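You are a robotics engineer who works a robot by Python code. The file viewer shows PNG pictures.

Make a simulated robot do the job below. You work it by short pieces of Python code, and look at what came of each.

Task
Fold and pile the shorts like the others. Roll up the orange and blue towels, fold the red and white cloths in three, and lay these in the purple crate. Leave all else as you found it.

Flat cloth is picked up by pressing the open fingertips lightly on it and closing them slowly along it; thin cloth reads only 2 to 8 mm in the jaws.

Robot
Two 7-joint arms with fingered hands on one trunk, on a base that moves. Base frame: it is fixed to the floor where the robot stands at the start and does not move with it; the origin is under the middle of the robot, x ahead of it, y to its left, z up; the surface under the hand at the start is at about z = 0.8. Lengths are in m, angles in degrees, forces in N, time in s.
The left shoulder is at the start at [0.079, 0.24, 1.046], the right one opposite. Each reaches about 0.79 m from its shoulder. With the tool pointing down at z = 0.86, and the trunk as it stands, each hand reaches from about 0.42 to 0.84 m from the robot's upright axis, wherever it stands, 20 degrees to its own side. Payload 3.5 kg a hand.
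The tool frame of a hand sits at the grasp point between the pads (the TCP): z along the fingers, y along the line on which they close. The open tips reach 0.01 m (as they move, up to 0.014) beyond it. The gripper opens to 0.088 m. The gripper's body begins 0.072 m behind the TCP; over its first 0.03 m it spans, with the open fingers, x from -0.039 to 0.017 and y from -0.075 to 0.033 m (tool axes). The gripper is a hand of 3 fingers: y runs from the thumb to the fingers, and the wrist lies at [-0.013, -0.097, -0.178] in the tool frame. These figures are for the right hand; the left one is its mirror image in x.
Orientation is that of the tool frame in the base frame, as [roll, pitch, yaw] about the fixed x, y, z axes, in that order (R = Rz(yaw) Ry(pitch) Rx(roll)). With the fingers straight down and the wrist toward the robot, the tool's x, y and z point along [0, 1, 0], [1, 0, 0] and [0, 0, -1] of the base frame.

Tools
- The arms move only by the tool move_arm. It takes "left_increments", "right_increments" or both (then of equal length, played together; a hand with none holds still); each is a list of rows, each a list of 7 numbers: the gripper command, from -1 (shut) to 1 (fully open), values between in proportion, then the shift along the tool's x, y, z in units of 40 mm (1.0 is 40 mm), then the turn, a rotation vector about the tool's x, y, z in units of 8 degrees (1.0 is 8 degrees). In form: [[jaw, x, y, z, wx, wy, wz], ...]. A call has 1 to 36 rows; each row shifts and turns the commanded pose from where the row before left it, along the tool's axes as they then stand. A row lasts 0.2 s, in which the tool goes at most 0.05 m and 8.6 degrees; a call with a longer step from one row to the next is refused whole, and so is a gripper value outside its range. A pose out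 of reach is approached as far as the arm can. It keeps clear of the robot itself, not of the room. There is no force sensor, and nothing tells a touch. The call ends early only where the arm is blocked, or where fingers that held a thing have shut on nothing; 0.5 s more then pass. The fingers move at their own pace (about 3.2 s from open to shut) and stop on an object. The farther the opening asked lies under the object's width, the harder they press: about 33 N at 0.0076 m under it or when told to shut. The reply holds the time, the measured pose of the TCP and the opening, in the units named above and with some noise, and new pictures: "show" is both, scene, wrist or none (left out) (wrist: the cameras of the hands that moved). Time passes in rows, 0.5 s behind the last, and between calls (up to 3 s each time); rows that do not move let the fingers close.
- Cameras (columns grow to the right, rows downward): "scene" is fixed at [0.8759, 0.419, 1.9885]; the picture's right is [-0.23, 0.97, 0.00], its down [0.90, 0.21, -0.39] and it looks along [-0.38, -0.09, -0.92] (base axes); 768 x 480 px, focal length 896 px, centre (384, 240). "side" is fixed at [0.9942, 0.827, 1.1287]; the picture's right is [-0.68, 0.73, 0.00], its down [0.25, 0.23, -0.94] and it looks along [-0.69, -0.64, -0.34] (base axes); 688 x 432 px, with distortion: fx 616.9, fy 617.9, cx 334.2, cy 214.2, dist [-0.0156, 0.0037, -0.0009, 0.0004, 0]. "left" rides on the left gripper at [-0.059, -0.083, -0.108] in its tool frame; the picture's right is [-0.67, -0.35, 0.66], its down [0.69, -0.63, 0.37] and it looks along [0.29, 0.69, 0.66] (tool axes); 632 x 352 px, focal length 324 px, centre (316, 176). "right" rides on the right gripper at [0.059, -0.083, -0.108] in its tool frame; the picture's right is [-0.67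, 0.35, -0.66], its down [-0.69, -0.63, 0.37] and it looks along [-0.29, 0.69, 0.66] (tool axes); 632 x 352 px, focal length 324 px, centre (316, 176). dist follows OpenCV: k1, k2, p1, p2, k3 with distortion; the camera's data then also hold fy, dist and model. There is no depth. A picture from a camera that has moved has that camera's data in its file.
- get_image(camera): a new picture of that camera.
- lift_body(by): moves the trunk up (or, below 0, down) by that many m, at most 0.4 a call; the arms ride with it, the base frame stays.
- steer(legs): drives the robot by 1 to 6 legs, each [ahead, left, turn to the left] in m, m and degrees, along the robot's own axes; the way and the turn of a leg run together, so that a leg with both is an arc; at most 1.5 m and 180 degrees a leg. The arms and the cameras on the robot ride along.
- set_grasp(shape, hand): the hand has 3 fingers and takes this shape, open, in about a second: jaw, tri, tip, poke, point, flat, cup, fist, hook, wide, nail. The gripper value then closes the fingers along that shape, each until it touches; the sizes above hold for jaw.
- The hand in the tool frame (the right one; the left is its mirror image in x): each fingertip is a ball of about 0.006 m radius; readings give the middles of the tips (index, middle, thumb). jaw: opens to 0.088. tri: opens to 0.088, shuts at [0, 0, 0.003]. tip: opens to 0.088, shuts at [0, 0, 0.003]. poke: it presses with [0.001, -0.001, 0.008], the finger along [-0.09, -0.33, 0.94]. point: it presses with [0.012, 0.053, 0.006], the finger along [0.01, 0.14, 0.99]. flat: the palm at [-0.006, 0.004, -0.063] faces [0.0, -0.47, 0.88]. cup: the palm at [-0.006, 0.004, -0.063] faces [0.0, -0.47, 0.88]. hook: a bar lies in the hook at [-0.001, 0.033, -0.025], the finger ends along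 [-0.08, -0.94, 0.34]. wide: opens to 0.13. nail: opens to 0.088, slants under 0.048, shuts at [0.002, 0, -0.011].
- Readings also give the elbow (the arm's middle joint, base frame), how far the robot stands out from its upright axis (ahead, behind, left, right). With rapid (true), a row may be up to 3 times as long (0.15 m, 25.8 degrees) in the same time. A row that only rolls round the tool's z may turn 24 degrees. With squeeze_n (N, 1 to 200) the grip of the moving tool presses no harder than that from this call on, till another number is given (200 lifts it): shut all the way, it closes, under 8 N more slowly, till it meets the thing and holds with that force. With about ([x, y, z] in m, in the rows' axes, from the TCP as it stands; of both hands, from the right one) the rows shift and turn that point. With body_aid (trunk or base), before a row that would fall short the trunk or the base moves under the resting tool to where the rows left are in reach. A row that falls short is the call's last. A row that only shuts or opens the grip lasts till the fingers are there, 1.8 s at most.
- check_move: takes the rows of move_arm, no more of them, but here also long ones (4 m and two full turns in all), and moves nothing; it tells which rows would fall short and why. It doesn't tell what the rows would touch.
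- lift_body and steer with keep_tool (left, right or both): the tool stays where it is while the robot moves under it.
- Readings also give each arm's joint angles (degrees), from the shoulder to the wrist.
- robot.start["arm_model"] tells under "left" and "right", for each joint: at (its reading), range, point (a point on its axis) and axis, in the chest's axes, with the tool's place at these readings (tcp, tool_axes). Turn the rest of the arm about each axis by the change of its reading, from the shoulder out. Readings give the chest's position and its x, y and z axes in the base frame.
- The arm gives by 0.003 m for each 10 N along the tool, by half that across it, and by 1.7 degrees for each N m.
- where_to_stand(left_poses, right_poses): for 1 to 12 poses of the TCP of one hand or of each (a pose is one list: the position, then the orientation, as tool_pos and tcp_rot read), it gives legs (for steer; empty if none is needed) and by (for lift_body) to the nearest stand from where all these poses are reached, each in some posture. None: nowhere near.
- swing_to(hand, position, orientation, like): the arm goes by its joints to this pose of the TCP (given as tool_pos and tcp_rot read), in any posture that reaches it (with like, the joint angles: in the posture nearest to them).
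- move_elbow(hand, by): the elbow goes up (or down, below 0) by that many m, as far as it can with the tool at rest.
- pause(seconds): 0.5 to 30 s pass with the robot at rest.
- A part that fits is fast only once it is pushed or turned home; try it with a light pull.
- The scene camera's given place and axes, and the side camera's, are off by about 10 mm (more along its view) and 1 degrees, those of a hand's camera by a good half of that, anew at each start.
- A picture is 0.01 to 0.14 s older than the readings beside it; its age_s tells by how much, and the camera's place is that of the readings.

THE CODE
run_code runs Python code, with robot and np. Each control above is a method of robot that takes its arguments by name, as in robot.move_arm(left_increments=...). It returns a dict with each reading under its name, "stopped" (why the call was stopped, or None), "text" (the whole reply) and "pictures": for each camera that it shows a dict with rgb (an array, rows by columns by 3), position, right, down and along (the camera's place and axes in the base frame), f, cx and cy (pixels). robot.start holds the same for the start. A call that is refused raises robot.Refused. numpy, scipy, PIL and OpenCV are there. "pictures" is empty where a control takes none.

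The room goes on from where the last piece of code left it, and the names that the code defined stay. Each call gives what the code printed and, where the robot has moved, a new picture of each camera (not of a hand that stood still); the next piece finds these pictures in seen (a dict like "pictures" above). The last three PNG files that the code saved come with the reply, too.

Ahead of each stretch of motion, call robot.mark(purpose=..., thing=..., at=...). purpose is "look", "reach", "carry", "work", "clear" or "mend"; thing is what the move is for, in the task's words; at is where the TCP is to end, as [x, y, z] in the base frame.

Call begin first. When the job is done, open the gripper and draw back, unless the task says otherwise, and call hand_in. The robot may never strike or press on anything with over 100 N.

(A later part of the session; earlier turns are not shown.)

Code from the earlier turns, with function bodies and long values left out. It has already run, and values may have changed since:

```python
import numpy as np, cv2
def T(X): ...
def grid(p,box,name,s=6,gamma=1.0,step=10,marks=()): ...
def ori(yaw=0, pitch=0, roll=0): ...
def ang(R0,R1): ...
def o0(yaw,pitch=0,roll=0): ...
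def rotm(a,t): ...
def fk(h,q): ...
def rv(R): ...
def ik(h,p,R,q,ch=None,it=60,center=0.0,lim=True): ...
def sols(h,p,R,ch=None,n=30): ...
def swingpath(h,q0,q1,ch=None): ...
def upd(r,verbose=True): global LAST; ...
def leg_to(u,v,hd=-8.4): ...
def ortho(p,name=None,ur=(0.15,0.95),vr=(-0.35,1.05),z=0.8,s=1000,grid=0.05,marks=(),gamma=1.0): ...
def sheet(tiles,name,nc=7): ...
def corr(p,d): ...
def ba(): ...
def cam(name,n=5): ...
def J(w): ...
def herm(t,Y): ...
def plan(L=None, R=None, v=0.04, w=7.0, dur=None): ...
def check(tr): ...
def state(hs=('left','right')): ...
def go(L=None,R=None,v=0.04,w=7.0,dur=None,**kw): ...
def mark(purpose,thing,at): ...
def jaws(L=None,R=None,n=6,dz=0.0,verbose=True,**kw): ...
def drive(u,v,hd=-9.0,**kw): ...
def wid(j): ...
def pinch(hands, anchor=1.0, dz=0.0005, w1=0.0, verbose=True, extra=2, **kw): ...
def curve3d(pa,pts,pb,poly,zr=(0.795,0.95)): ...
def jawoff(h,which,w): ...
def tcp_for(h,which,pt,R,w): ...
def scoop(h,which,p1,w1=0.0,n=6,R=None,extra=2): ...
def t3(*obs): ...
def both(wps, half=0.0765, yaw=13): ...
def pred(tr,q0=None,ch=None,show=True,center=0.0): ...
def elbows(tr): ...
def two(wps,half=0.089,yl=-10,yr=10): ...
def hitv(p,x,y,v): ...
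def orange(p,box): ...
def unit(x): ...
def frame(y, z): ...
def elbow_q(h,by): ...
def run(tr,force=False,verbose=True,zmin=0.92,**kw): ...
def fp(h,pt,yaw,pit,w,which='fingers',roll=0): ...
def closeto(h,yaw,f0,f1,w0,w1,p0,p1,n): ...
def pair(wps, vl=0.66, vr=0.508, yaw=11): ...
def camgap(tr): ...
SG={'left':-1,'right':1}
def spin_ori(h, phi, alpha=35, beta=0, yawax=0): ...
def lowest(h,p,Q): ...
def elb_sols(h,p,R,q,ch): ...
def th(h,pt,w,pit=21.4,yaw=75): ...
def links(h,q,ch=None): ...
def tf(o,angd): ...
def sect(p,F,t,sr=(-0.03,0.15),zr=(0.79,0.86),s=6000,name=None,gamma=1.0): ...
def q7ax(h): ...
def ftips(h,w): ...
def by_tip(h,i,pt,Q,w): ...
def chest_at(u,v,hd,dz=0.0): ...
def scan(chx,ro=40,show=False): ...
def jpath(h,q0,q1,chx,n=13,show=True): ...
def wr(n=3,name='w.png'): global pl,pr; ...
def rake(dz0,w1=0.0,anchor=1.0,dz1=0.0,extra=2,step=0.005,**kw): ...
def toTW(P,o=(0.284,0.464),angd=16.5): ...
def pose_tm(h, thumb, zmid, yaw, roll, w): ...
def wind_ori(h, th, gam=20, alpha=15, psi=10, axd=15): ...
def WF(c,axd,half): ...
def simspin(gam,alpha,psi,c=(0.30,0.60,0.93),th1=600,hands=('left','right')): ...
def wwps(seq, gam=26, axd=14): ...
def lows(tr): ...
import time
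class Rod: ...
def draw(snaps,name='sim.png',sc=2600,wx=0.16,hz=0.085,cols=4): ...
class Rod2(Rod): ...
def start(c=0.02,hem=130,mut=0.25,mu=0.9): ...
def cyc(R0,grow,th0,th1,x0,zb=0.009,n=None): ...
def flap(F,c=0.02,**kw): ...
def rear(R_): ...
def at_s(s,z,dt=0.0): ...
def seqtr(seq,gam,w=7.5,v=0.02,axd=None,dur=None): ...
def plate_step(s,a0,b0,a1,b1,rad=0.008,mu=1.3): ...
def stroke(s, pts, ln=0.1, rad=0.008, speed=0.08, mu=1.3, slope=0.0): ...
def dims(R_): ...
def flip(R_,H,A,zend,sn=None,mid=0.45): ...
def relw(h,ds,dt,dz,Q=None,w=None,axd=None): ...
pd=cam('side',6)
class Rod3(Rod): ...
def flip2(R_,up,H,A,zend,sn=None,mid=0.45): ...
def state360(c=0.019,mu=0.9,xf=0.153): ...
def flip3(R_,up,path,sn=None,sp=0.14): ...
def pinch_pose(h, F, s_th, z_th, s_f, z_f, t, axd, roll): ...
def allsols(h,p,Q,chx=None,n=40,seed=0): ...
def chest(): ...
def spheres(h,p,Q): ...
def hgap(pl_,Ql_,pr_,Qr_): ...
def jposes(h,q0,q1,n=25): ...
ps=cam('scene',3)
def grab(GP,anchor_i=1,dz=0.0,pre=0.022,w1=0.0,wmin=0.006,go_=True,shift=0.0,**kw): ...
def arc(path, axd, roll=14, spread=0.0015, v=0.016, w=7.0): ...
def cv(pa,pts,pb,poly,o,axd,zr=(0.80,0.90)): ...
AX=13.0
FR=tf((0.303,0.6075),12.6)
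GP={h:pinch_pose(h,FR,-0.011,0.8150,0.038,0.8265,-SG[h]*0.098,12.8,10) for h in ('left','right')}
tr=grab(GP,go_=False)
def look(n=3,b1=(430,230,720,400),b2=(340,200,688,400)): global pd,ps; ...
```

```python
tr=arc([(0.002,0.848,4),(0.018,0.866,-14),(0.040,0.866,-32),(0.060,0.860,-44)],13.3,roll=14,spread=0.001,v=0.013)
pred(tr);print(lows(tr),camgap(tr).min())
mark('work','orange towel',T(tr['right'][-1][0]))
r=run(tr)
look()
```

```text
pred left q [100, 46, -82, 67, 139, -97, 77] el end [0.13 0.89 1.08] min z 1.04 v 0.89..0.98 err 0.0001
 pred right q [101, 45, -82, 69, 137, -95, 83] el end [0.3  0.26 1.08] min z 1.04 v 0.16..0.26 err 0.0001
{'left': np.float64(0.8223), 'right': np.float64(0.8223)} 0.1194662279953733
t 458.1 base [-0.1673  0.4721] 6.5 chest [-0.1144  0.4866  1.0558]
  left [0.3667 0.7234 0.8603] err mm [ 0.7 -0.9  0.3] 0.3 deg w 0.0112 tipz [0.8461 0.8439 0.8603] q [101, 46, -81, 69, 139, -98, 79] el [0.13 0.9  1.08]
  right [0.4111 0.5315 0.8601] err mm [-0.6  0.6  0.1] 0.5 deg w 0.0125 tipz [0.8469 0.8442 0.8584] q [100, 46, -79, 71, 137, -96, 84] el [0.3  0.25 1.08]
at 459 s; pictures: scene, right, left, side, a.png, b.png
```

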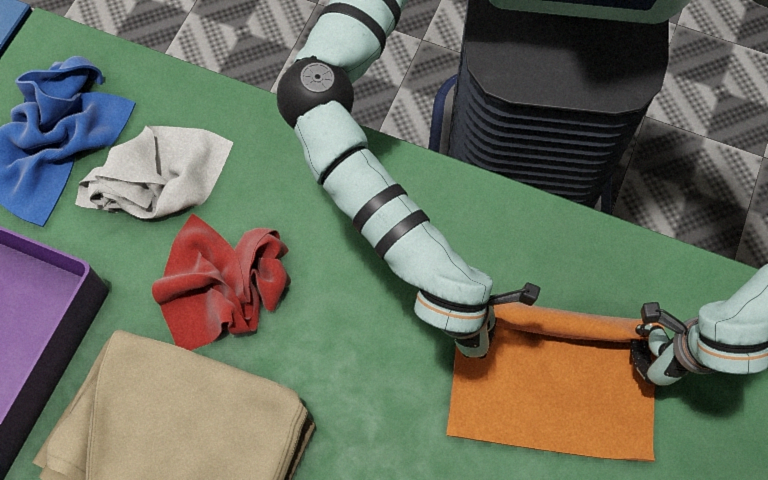

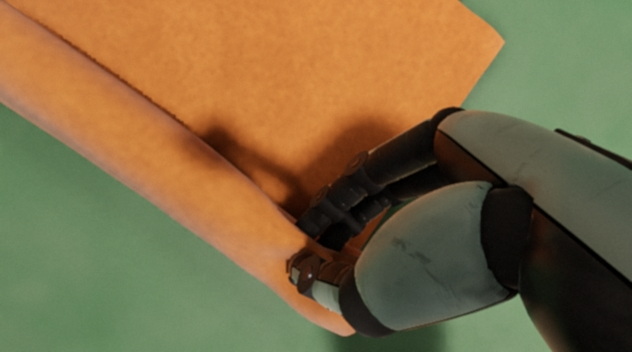

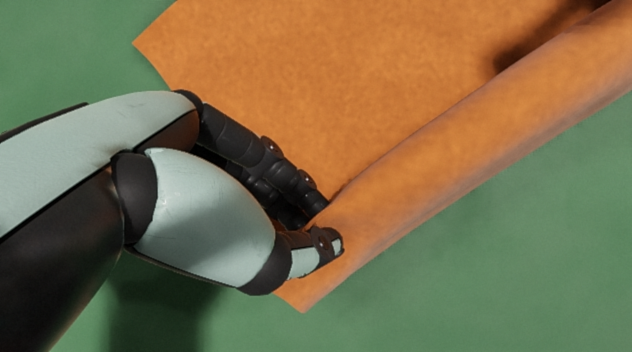

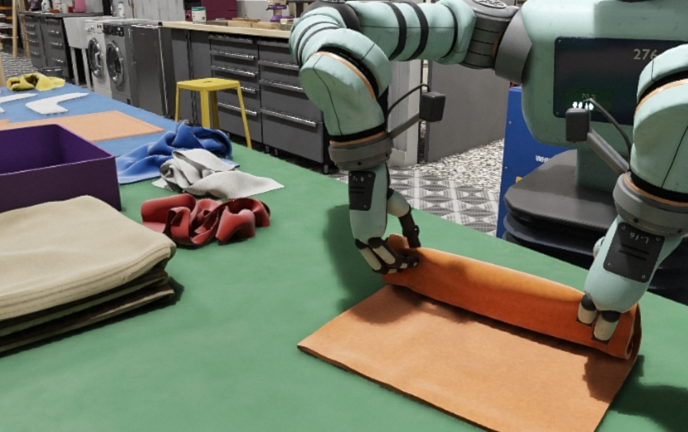

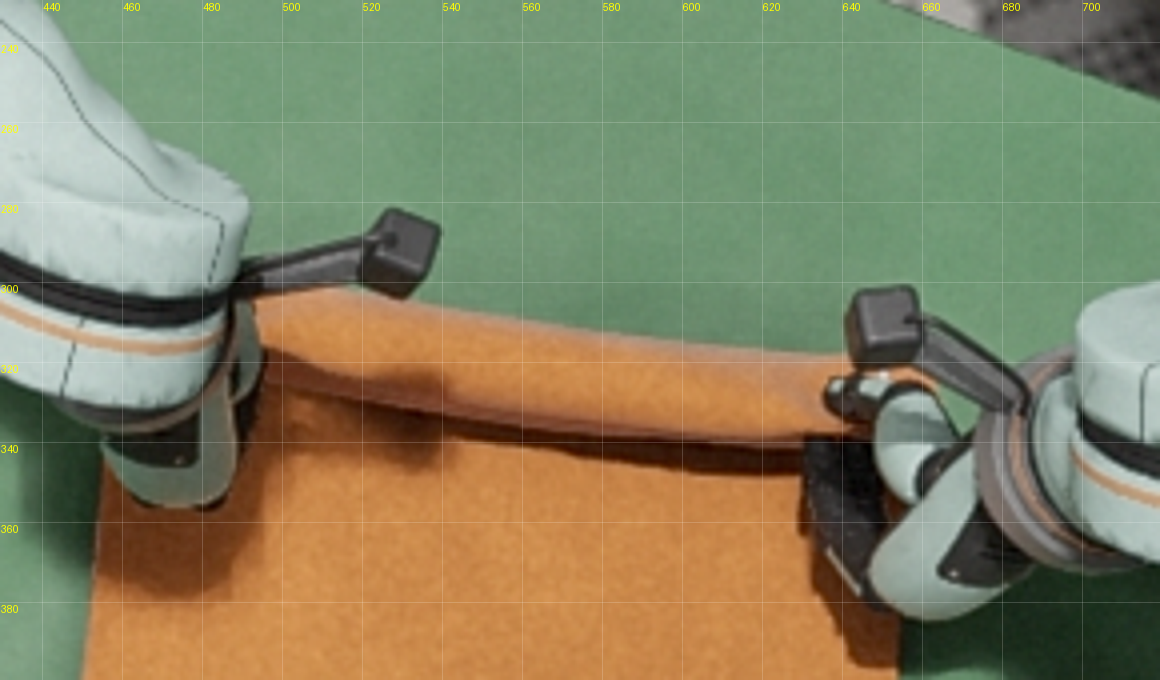

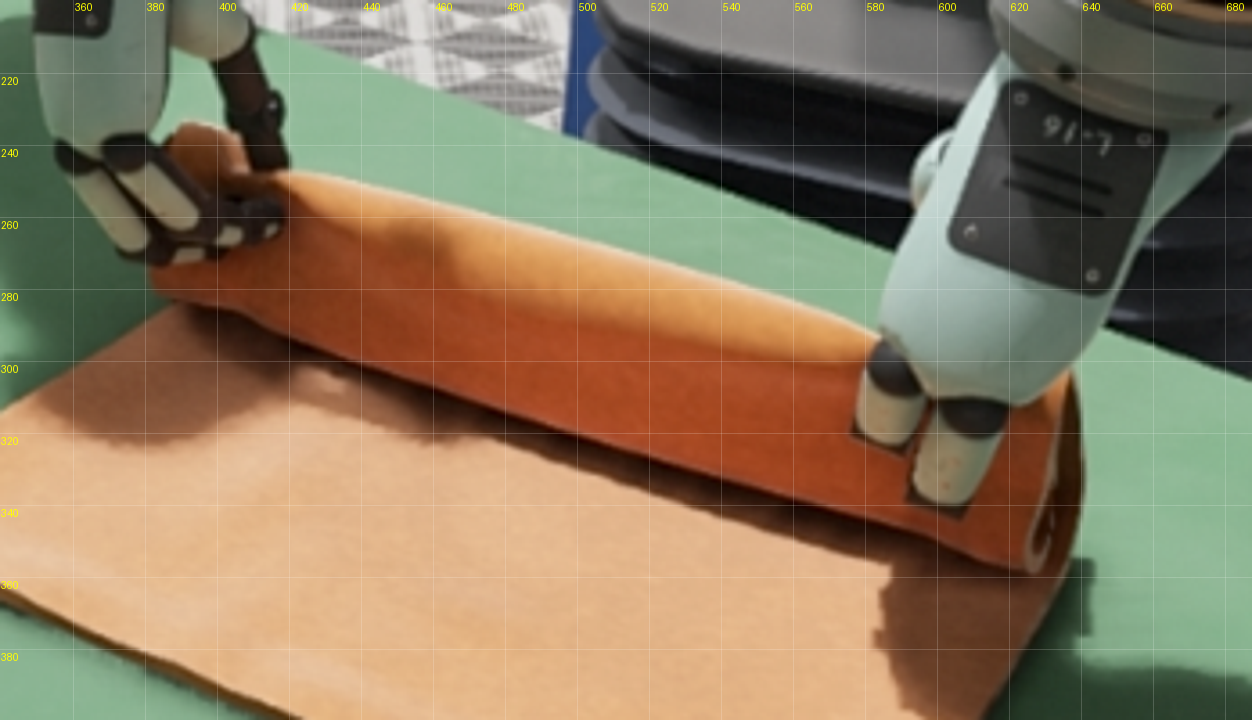

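```python
AX=13.3
tr=arc([(0.016,0.852,-46),(0.029,0.840,-46),(0.034,0.831,-45)],AX,roll=14,spread=0.0,v=0.012)
pred(tr);print(lows(tr),camgap(tr).min())
mark('work','orange towel',T(tr['right'][-1][0]))
r=run(tr)
def letgo(back=-0.05,w=0.036,up=0.055):
    W={k:[relw(h,0.007,0.0,0.007,None,0.026),relw(h,0.012,0.0,0.030,ori(AX,-25,SG[h]*12),w),relw(h,back,0.0,up,ori(AX,10,SG[h]*10),w)] for h,k in (('left','L'),('right','R'))}
    tr=plan(**W,v=0.02,dur=[4,2,3]);pred(tr);print(lows(tr));mark('clear','orange towel',T(tr['right'][-1][0]));return run(tr)
if r is not None: r=letgo()
look();ortho(ps,'c.png',(0.28,0.60),(0.44,0.82),0.815,2800,grid=0.02)
```

```text
pred left q [98, 37, -81, 50, 139, -100, 70] el end [0.16 0.86 1.05] min z 1.05 v 0.86..0.89 err 0.0001
 pred right q [98, 37, -79, 52, 137, -99, 75] el end [0.31 0.29 1.05] min z 1.05 v 0.26..0.29 err 0.0001
{'left': np.float64(0.8123), 'right': np.float64(0.8123)} 0.13412536592969984
t 460.1 base [-0.1673  0.4721] 6.5 chest [-0.1143  0.4866  1.0558]
  left [0.4005 0.7311 0.8306] err mm [ 1.4 -1.  -0.4] 0.2 deg w 0.0112 tipz [0.8163 0.8141 0.8307] q [99, 37, -80, 50, 139, -100, 70] el [0.15 0.86 1.06]
  right [0.445  0.5396 0.8307] err mm [ 0.2  0.9 -0.3] 0.4 deg w 0.0125 tipz [0.8173 0.8147 0.8291] q [98, 37, -79, 54, 137, -99, 76] el [0.3  0.29 1.05]
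 pred left q [99, 66, -84, 122, 63, -74, 117] el end [0.06 0.97 1.1 ] min z 1.05 v 0.85..0.97 err 0.0003
 pred right q [102, 62, -86, 122, 65, -81, 125] el end [0.29 0.18 1.1 ] min z 1.05 v 0.18..0.30 err 0.0002
{'left': np.float64(0.8128), 'right': np.float64(0.8128)}
t 464.0 base [-0.1673  0.4721] 6.5 chest [-0.1156  0.4864  1.0563]
  left [0.3513 0.7201 0.8861] err mm [ 0.8 -0.6  0.1] 0.2 deg w 0.0358 tipz [0.8811 0.8797 0.8741] q [99, 66, -84, 122, 64, -75, 117] el [0.06 0.97 1.1 ]
  right [0.3962 0.5275 0.8858] err mm [ 0.   0.3 -0.2] 0.3 deg w 0.0346 tipz [0.8821 0.8793 0.8729] q [101, 62, -85, 122, 66, -81, 125] el [0.28 0.17 1.1 ]
at 464 s; pictures: scene, right, left, side, a.png, b.png, c.png
```

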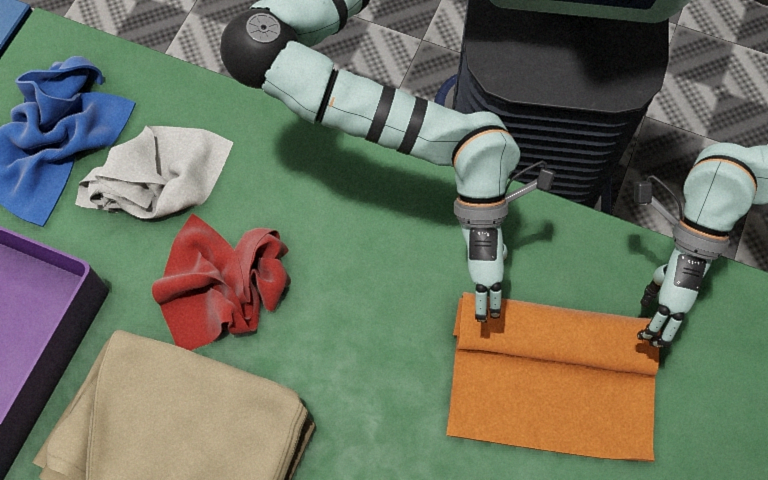

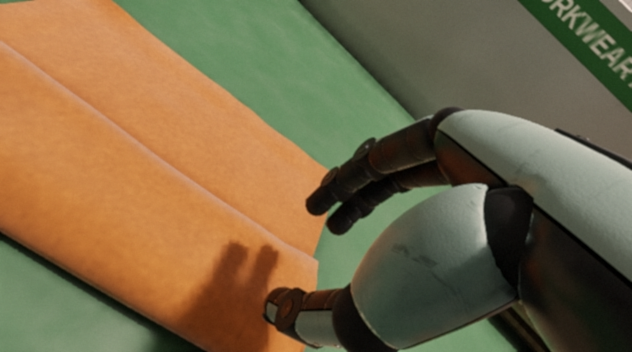

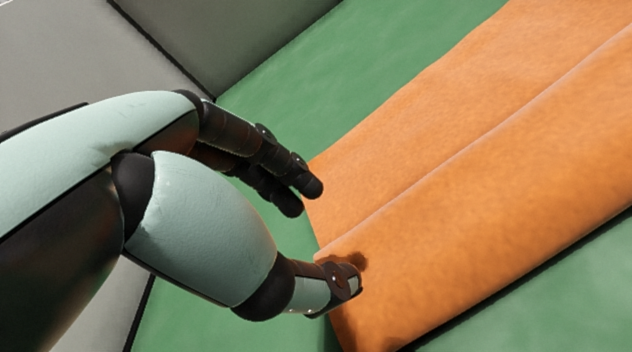

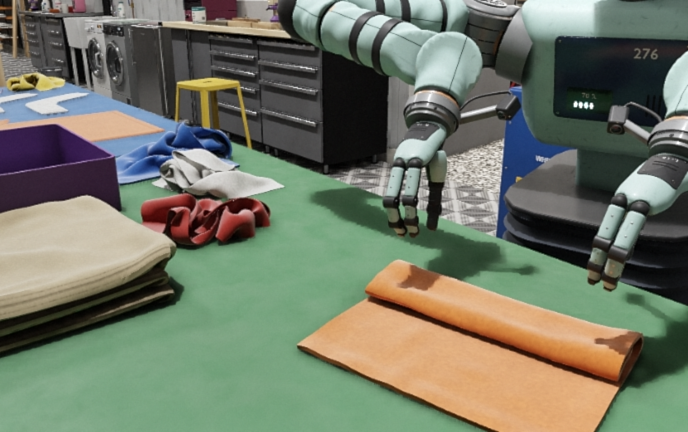

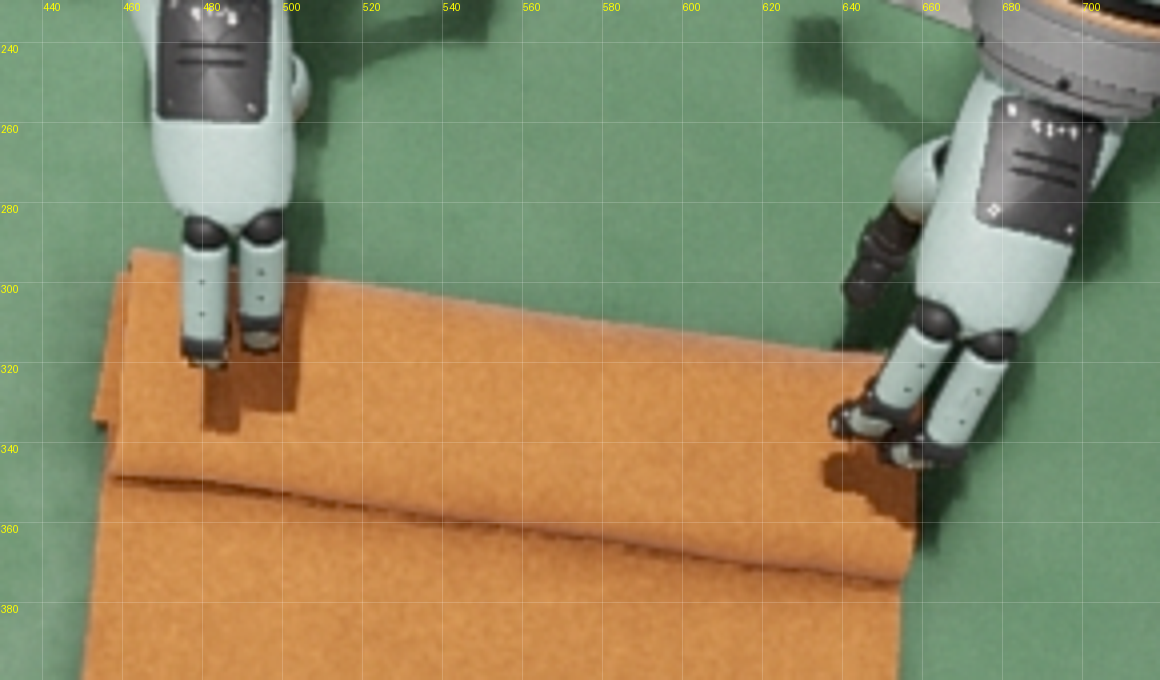

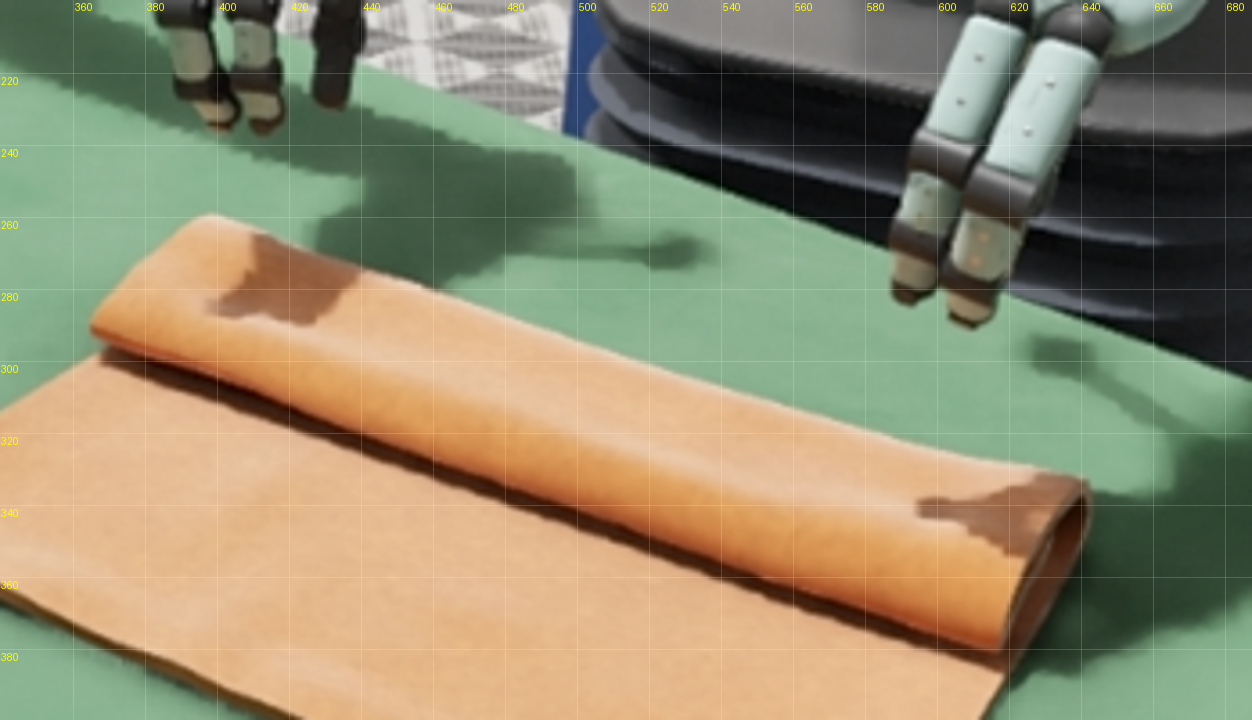

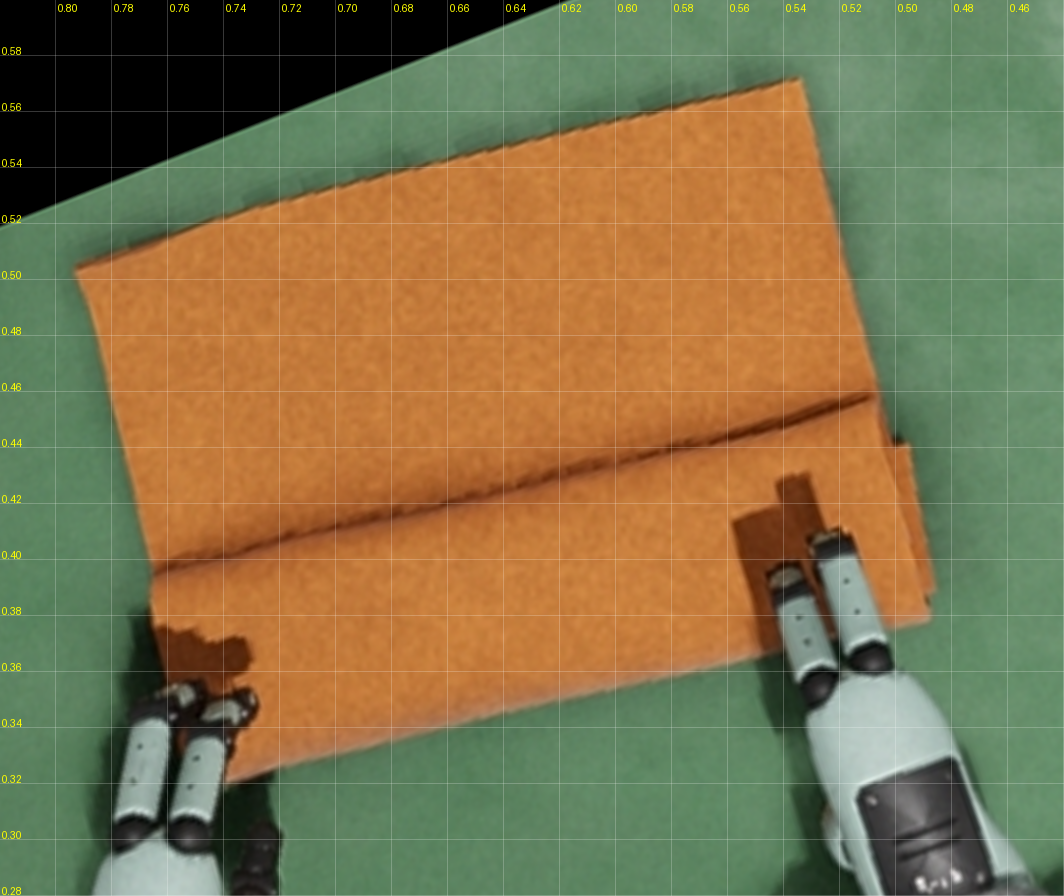

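```python
def discs(s,paths,T_,rad=0.008,mu=1.3):
    # paths: list of (p0,p1[,a0,a1]) capsules from p to p+a
    n=max(int(T_/s.dt),1)
    for k in range(n):
        x0=s.x.copy();s.step();x=s.x
        for P in paths:
            p0,p1=np.array(P[0],float),np.array(P[1],float);a0=np.array(P[2] if len(P)>2 else (0,1e-4),float);a1=np.array(P[3] if len(P)>3 else a0,float)
            f0,f1=k/n,(k+1)/n;A0,A1=p0+(p1-p0)*f0,p0+(p1-p0)*f1;e0,e=a0+(a1-a0)*f0,a0+(a1-a0)*f1
            w=np.clip((x-A1)@e/(e@e),0,1)[:,None];d=x-A1-w*e;nn=np.sqrt((d*d).sum(1));m=nn<rad+s.t/2
            if m.any():
                N_=d[m]/nn[m,None];pen=rad+s.t/2-nn[m];tt=np.c_[-N_[:,1],N_[:,0]];rel=(x-x0)[m]-(A1-A0+w[m]*(e-e0));x[m]+=N_*pen[:,None]+tt*np.clip(-(rel*tt).sum(1),-mu*pen,mu*pen)[:,None]
        s.v=(x-x0)/s.dt
def hist(c,yl,sn):
    R_=state360(c=c);R_.yl=yl;R_.rest(0.2)
    i=13;R_.a0[i-2:i+1]=np.radians(50)
    x0=R_.x[:,0].min()
    R_.move(i,[(x0+0.02,0.06),(x0+0.055,0.075),(x0+0.06,0.055),(x0+0.10,0.047),(x0+0.135,0.018)],0.12);R_.rest(0.5);sn.append((R_.x.copy(),'%d w%.3f h%.3f'%(R_.turn(),*dims(R_)[1:])))
    flip3(R_,2,[(0.02,0.055),(0.045,0.072),(0.09,0.066),(0.13,0.028)]);sn.append((R_.x.copy(),'%d w%.3f h%.3f'%(R_.turn(),*dims(R_)[1:])))
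    return R_
sn=[];t0=time.time();HS=[]
for c_,yl in ((0.019,70),(0.021,55),(0.019,100)):
    R_=hist(c_,yl,sn);HS.append(R_.copy())
    flip3(R_,2,[(0.02,0.06),(0.05,0.082),(0.10,0.074),(0.145,0.03)]);sn.append((R_.x.copy(),'%d w%.3f h%.3f'%(R_.turn(),*dims(R_)[1:])))
    x0,w_,h_=dims(R_);cx=x0+w_/2
    discs(R_,[((x0-0.012,0.012),(cx-0.024,0.012),(0,0.04)),((x0+w_+0.012,0.014),(cx+0.024,0.014),(0,0.04))],0.6);sn.append((R_.x.copy(),'squeezed'))
    discs(R_,[((cx-0.024,0.012),(x0-0.012,0.012),(0,0.04)),((cx+0.024,0.014),(x0+w_+0.012,0.014),(0,0.04))],0.6);R_.rest(0.5);sn.append((R_.x.copy(),'%d w%.3f h%.3f'%(R_.turn(),*dims(R_)[1:])))
draw(sn,sc=2200,hz=0.095,cols=5,wx=0.135);print(time.time()-t0)
```

```text
15.807155132293701
at 464 s; pictures: sim.png
```

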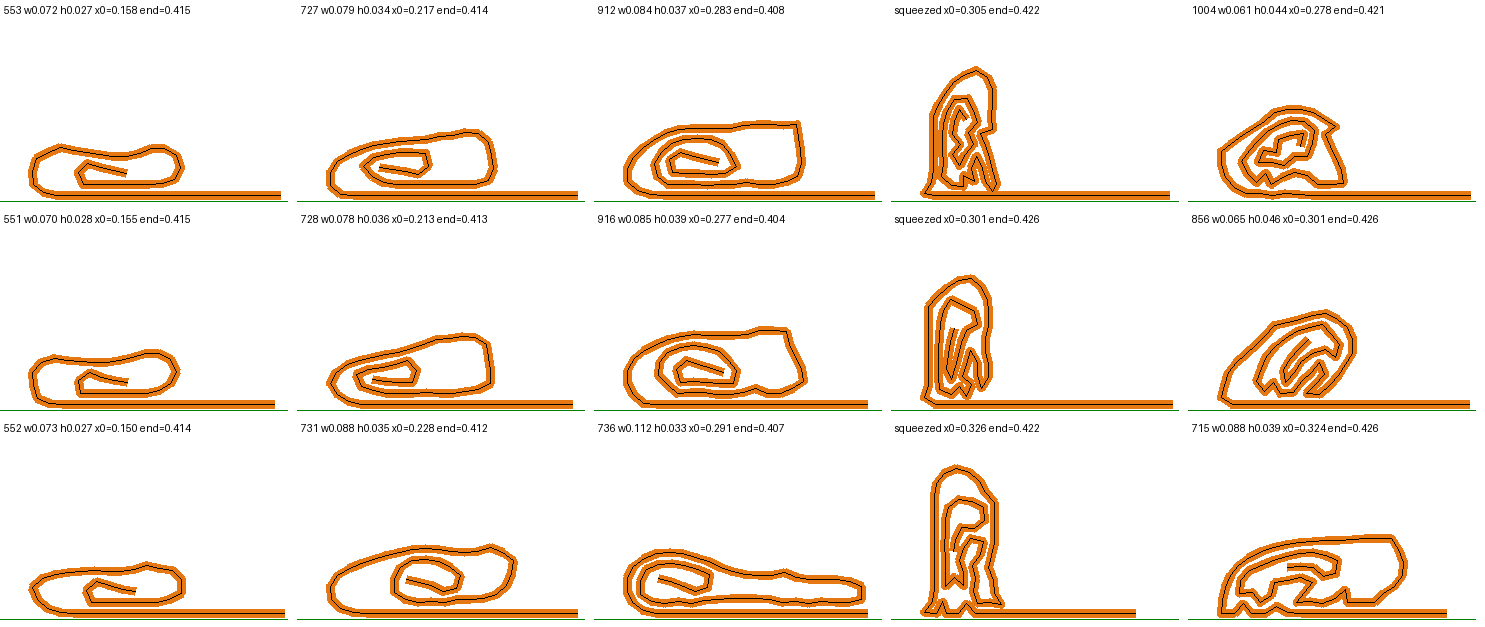

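```python
def gflip(R_,path,sn,bite=0.04,zf=0.024,gap=0.030,lab=''):
    # pads close on the rear, then the held nodes follow the hand: path rows (ds,z,pitch)
    x0,w_,h_=dims(R_);tb=np.array([x0-0.011,0.014]);fg=np.array([x0+bite,zf+0.002]);u=(fg-tb)/np.linalg.norm(fg-tb)
    discs(R_,[(tb+[0,0.03],tb),(fg+[0,0.03],fg)],0.3,0.006);discs(R_,[(tb,fg-u*gap),(fg,fg)],0.4,0.006)
    c=fg-u*gap/2;idx=np.nonzero((np.abs((R_.x-c)@u)<gap/2)&(np.abs((R_.x-c)@[-u[1],u[0]])<0.0045))[0];loc=R_.x[idx]-c;a=np.array([0,c[1],np.degrees(np.arctan2(u[1],u[0]))]);p0=a[2]
    for k,b in enumerate(path):
        b=np.array(b,float);n=int(max(np.linalg.norm(b[:2]-a[:2])/0.09,0.1)/R_.dt)
        for j in range(1,n+1):
            m=a+(b-a)*j/n;t=np.radians(m[2]-p0);P=np.array([c[0]+m[0],m[1]])+loc@np.array([[np.cos(t),np.sin(t)],[-np.sin(t),np.cos(t)]]);R_.step(dict(zip(idx,P)))
        a=b
        if k in (len(path)-3,len(path)-1):sn.append((R_.x.copy(),lab+' %d'%R_.turn(),*idx))
    R_.rest(0.6);sn.append((R_.x.copy(),'rel %d w%.3f h%.3f'%(R_.turn(),*dims(R_)[1:])))
sn=[];t0=time.time()
for key in (0,1):
  for lab,path in (('high',[(0.003,0.05,4),(0.025,0.068,-14),(0.065,0.066,-40),(0.09,0.048,-46),(0.10,0.032,-46)]),('low',[(0.003,0.048,4),(0.022,0.062,-14),(0.052,0.044,-36),(0.072,0.038,-46),(0.082,0.032,-46)])):
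    R_=HS[key].copy();gflip(R_,path,sn,lab=lab);gflip(R_,[(a*1.06,b+0.004,c_) for a,b,c_ in path],sn,zf=0.029,gap=0.036,bite=0.045,lab=lab)
draw(sn,sc=2000,hz=0.10,cols=6,wx=0.13);print(time.time()-t0)
```

```text
11.809016942977905
at 464 s; pictures: sim.png
```

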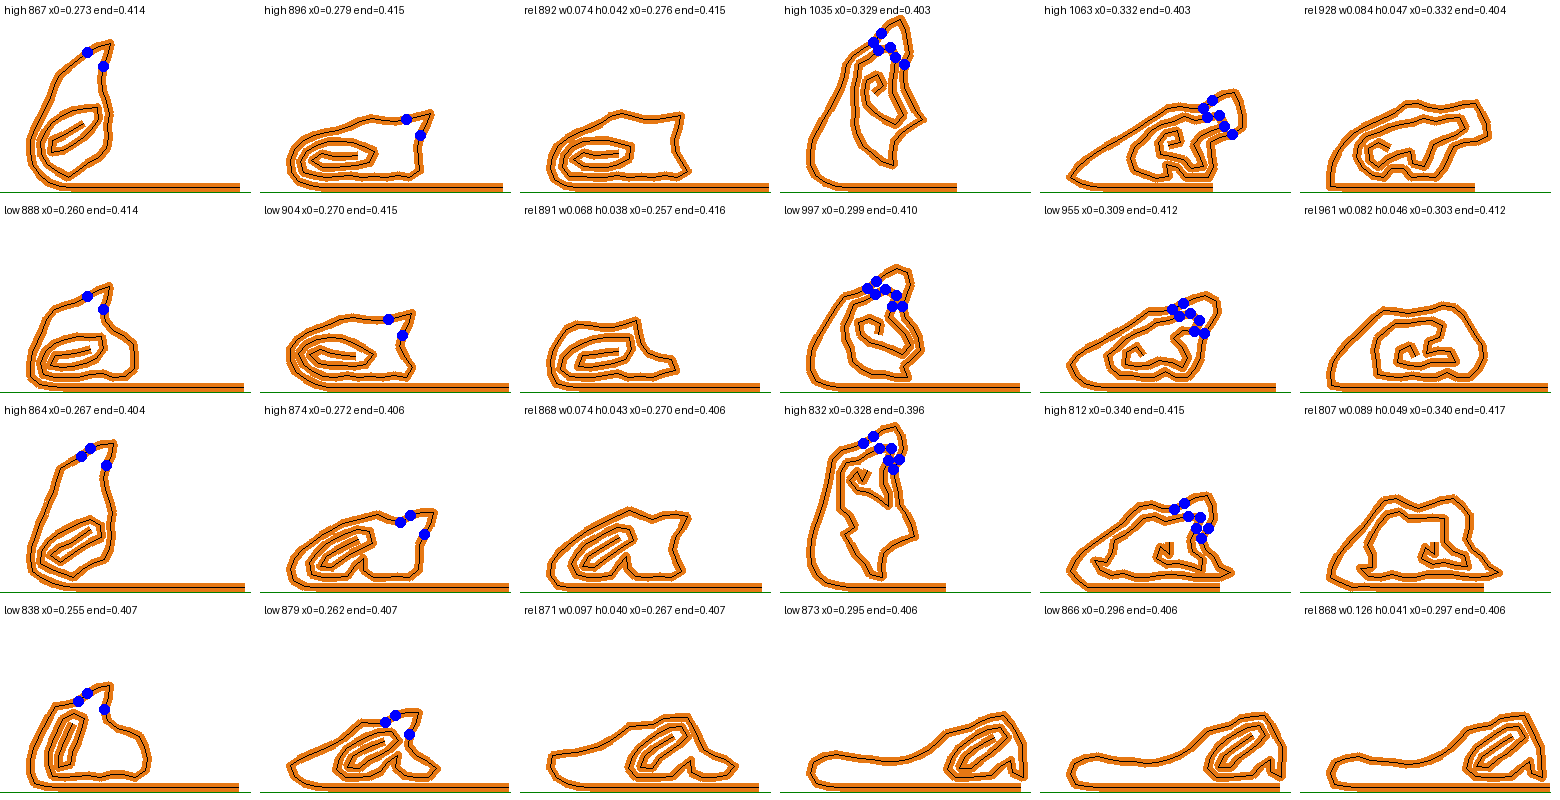

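```python
FR=tf((0.3465,0.6195),13.2)
GP={h:pinch_pose(h,FR,-0.011,0.8135,0.047,0.8295,-SG[h]*0.085,13.2,14) for h in ('left','right')}
mark('work','orange towel',T(GP['right'][0]))
r=grab(GP,dz=-0.001,wmin=0.018,squeeze_n=10)
look(b1=(430,260,720,430),b2=(320,220,688,420))
```

```text
pred left q [87, 62, -85, 122, 37, -72, 127] el end [0.07 0.97 1.04] min z 1.04 v 0.97..0.97 err 0.0002
 pred right q [91, 56, -88, 121, 41, -81, 135] el end [0.29 0.18 1.05] min z 1.04 v 0.18..0.18 err 0.0002
{'left': np.float64(0.8138), 'right': np.float64(0.8138)} 0.106
t 468.6 base [-0.1673  0.4721] 6.5 chest [-0.116   0.4863  1.0568]
  left [0.3581 0.7087 0.829 ] err mm [ 0.7 -1.1  0.4] 0.2 deg w 0.0147 tipz [0.8258 0.8223 0.8199] q [87, 62, -85, 122, 38, -73, 128] el [0.06 0.97 1.04]
  right [0.3966 0.544  0.8286] err mm [0.2 0.6 0. ] 0.3 deg w 0.0122 tipz [0.8237 0.8219 0.8197] q [90, 57, -87, 122, 41, -81, 135] el [0.29 0.18 1.05]
at 469 s; pictures: scene, right, left, side, a.png, b.png
```

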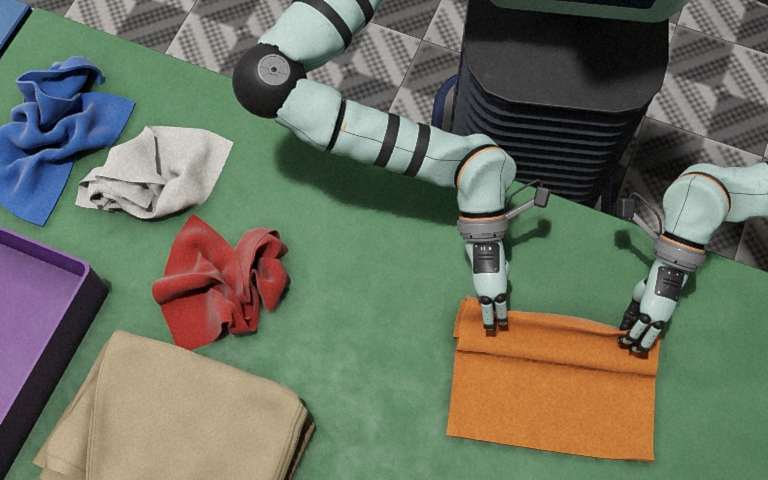

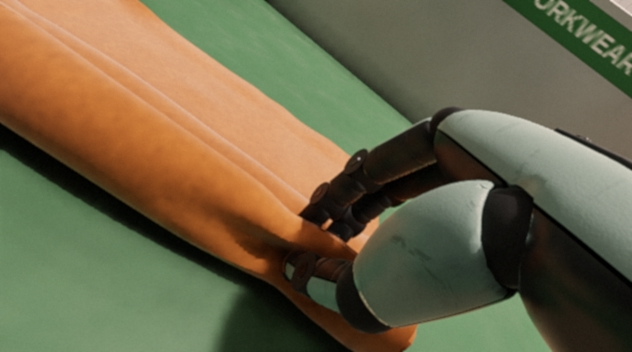

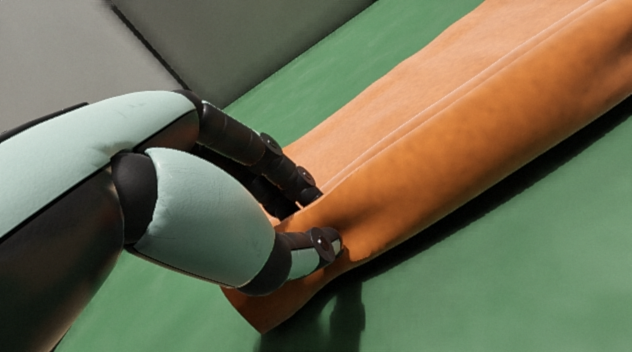

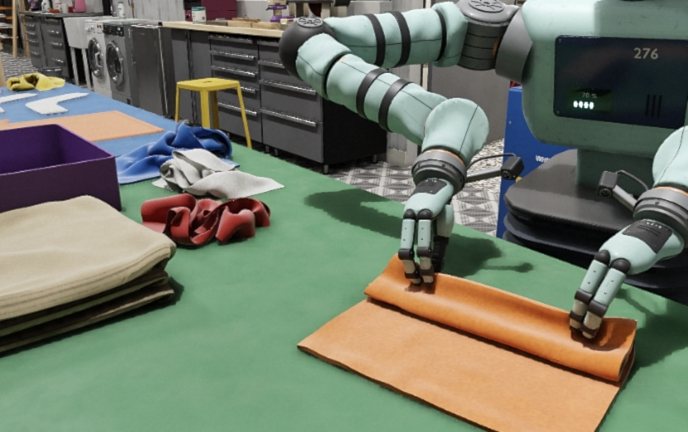

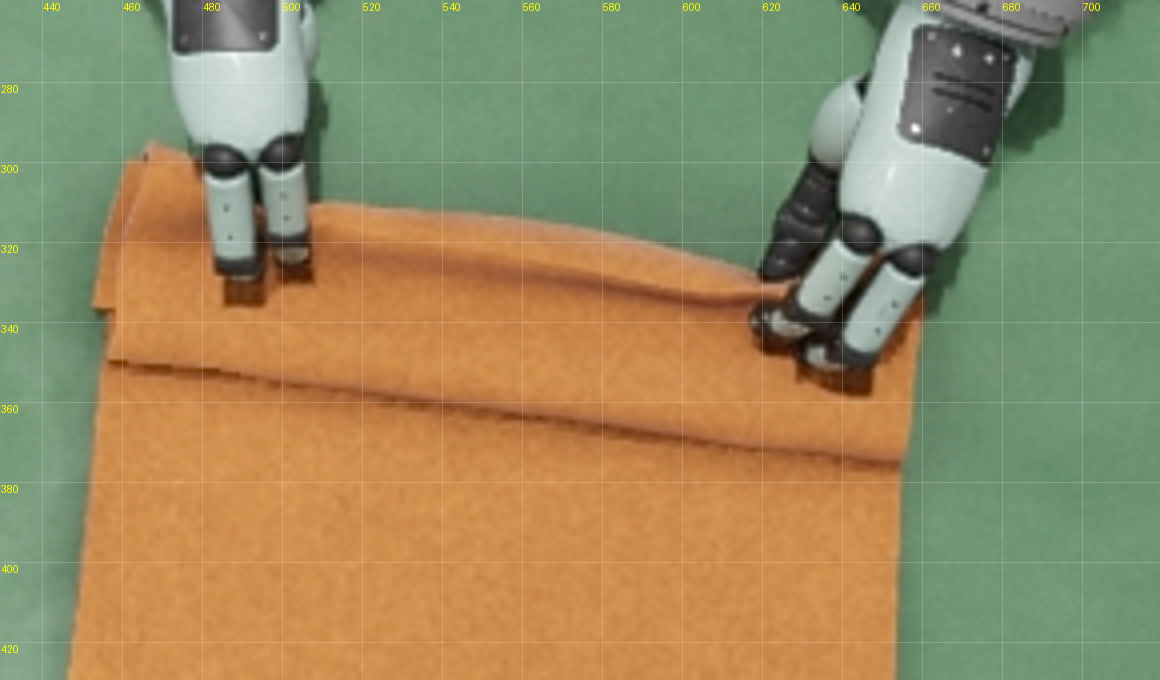

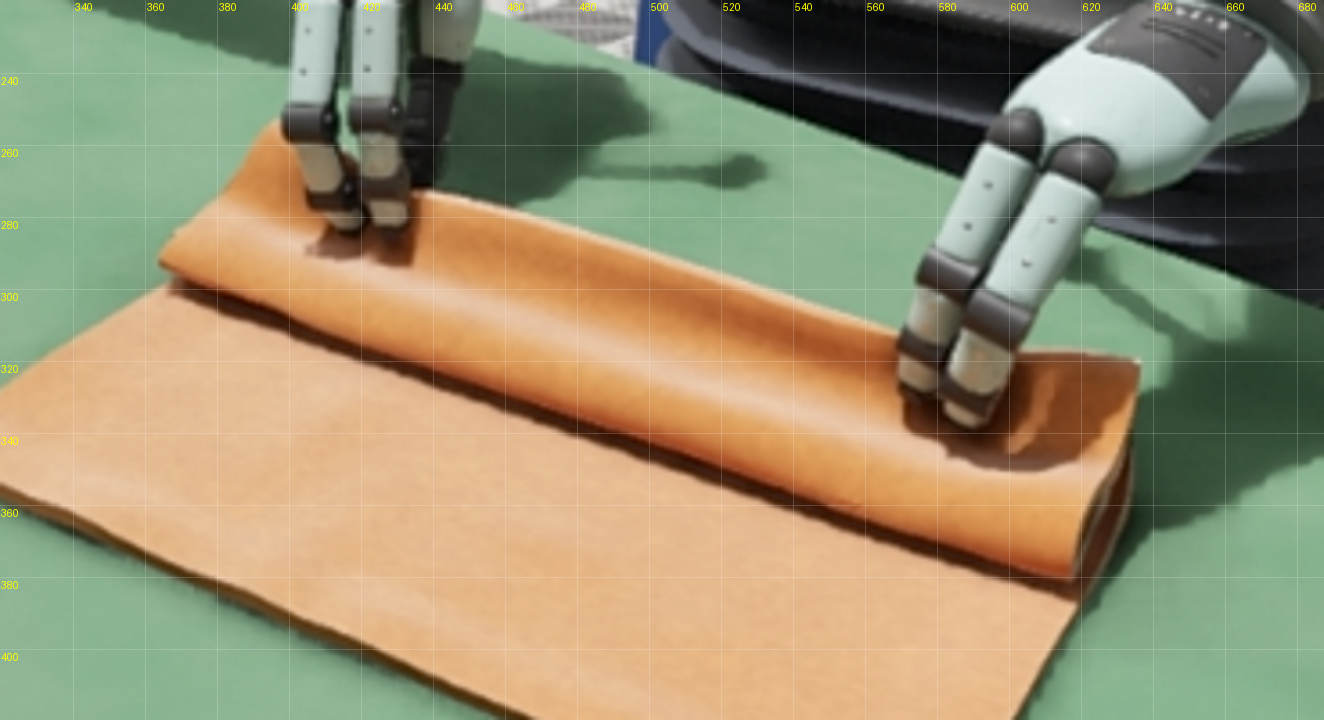

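```python
AX=13.5
tr=arc([(0.003,0.850,6),(0.020,0.866,-12),(0.046,0.864,-32),(0.062,0.850,-43),(0.068,0.843,-45)],AX,roll=17,spread=0.0005,v=0.013)
pred(tr);print(lows(tr),camgap(tr).min())
mark('work','orange towel',T(tr['right'][-1][0]))
r=run(tr)
look(b1=(430,260,720,430),b2=(320,220,688,420))
```

```text
pred left q [102, 31, -88, 35, 148, -100, 64] el end [0.17 0.82 1.06] min z 1.06 v 0.82..0.97 err 0.0002
 pred right q [102, 30, -86, 38, 146, -99, 69] el end [0.3  0.33 1.06] min z 1.06 v 0.18..0.33 err 0.0002
{'left': np.float64(0.8237), 'right': np.float64(0.8237)} 0.10971715175696234
t 471.9 base [-0.1673  0.4721] 6.5 chest [-0.1146  0.4866  1.0567]
  left [0.4243 0.7248 0.8428] err mm [ 1.3 -1.4 -0.2] 0.4 deg w 0.0106 tipz [0.8299 0.8262 0.8409] q [102, 31, -85, 37, 146, -100, 66] el [0.17 0.83 1.06]
  right [0.4638 0.5602 0.8432] err mm [0.7 1.3 0.2] 0.2 deg w 0.009 tipz [0.8296 0.8282 0.8412] q [102, 31, -84, 40, 144, -98, 70] el [0.3  0.33 1.06]
at 472 s; pictures: scene, right, left, side, a.png, b.png
```

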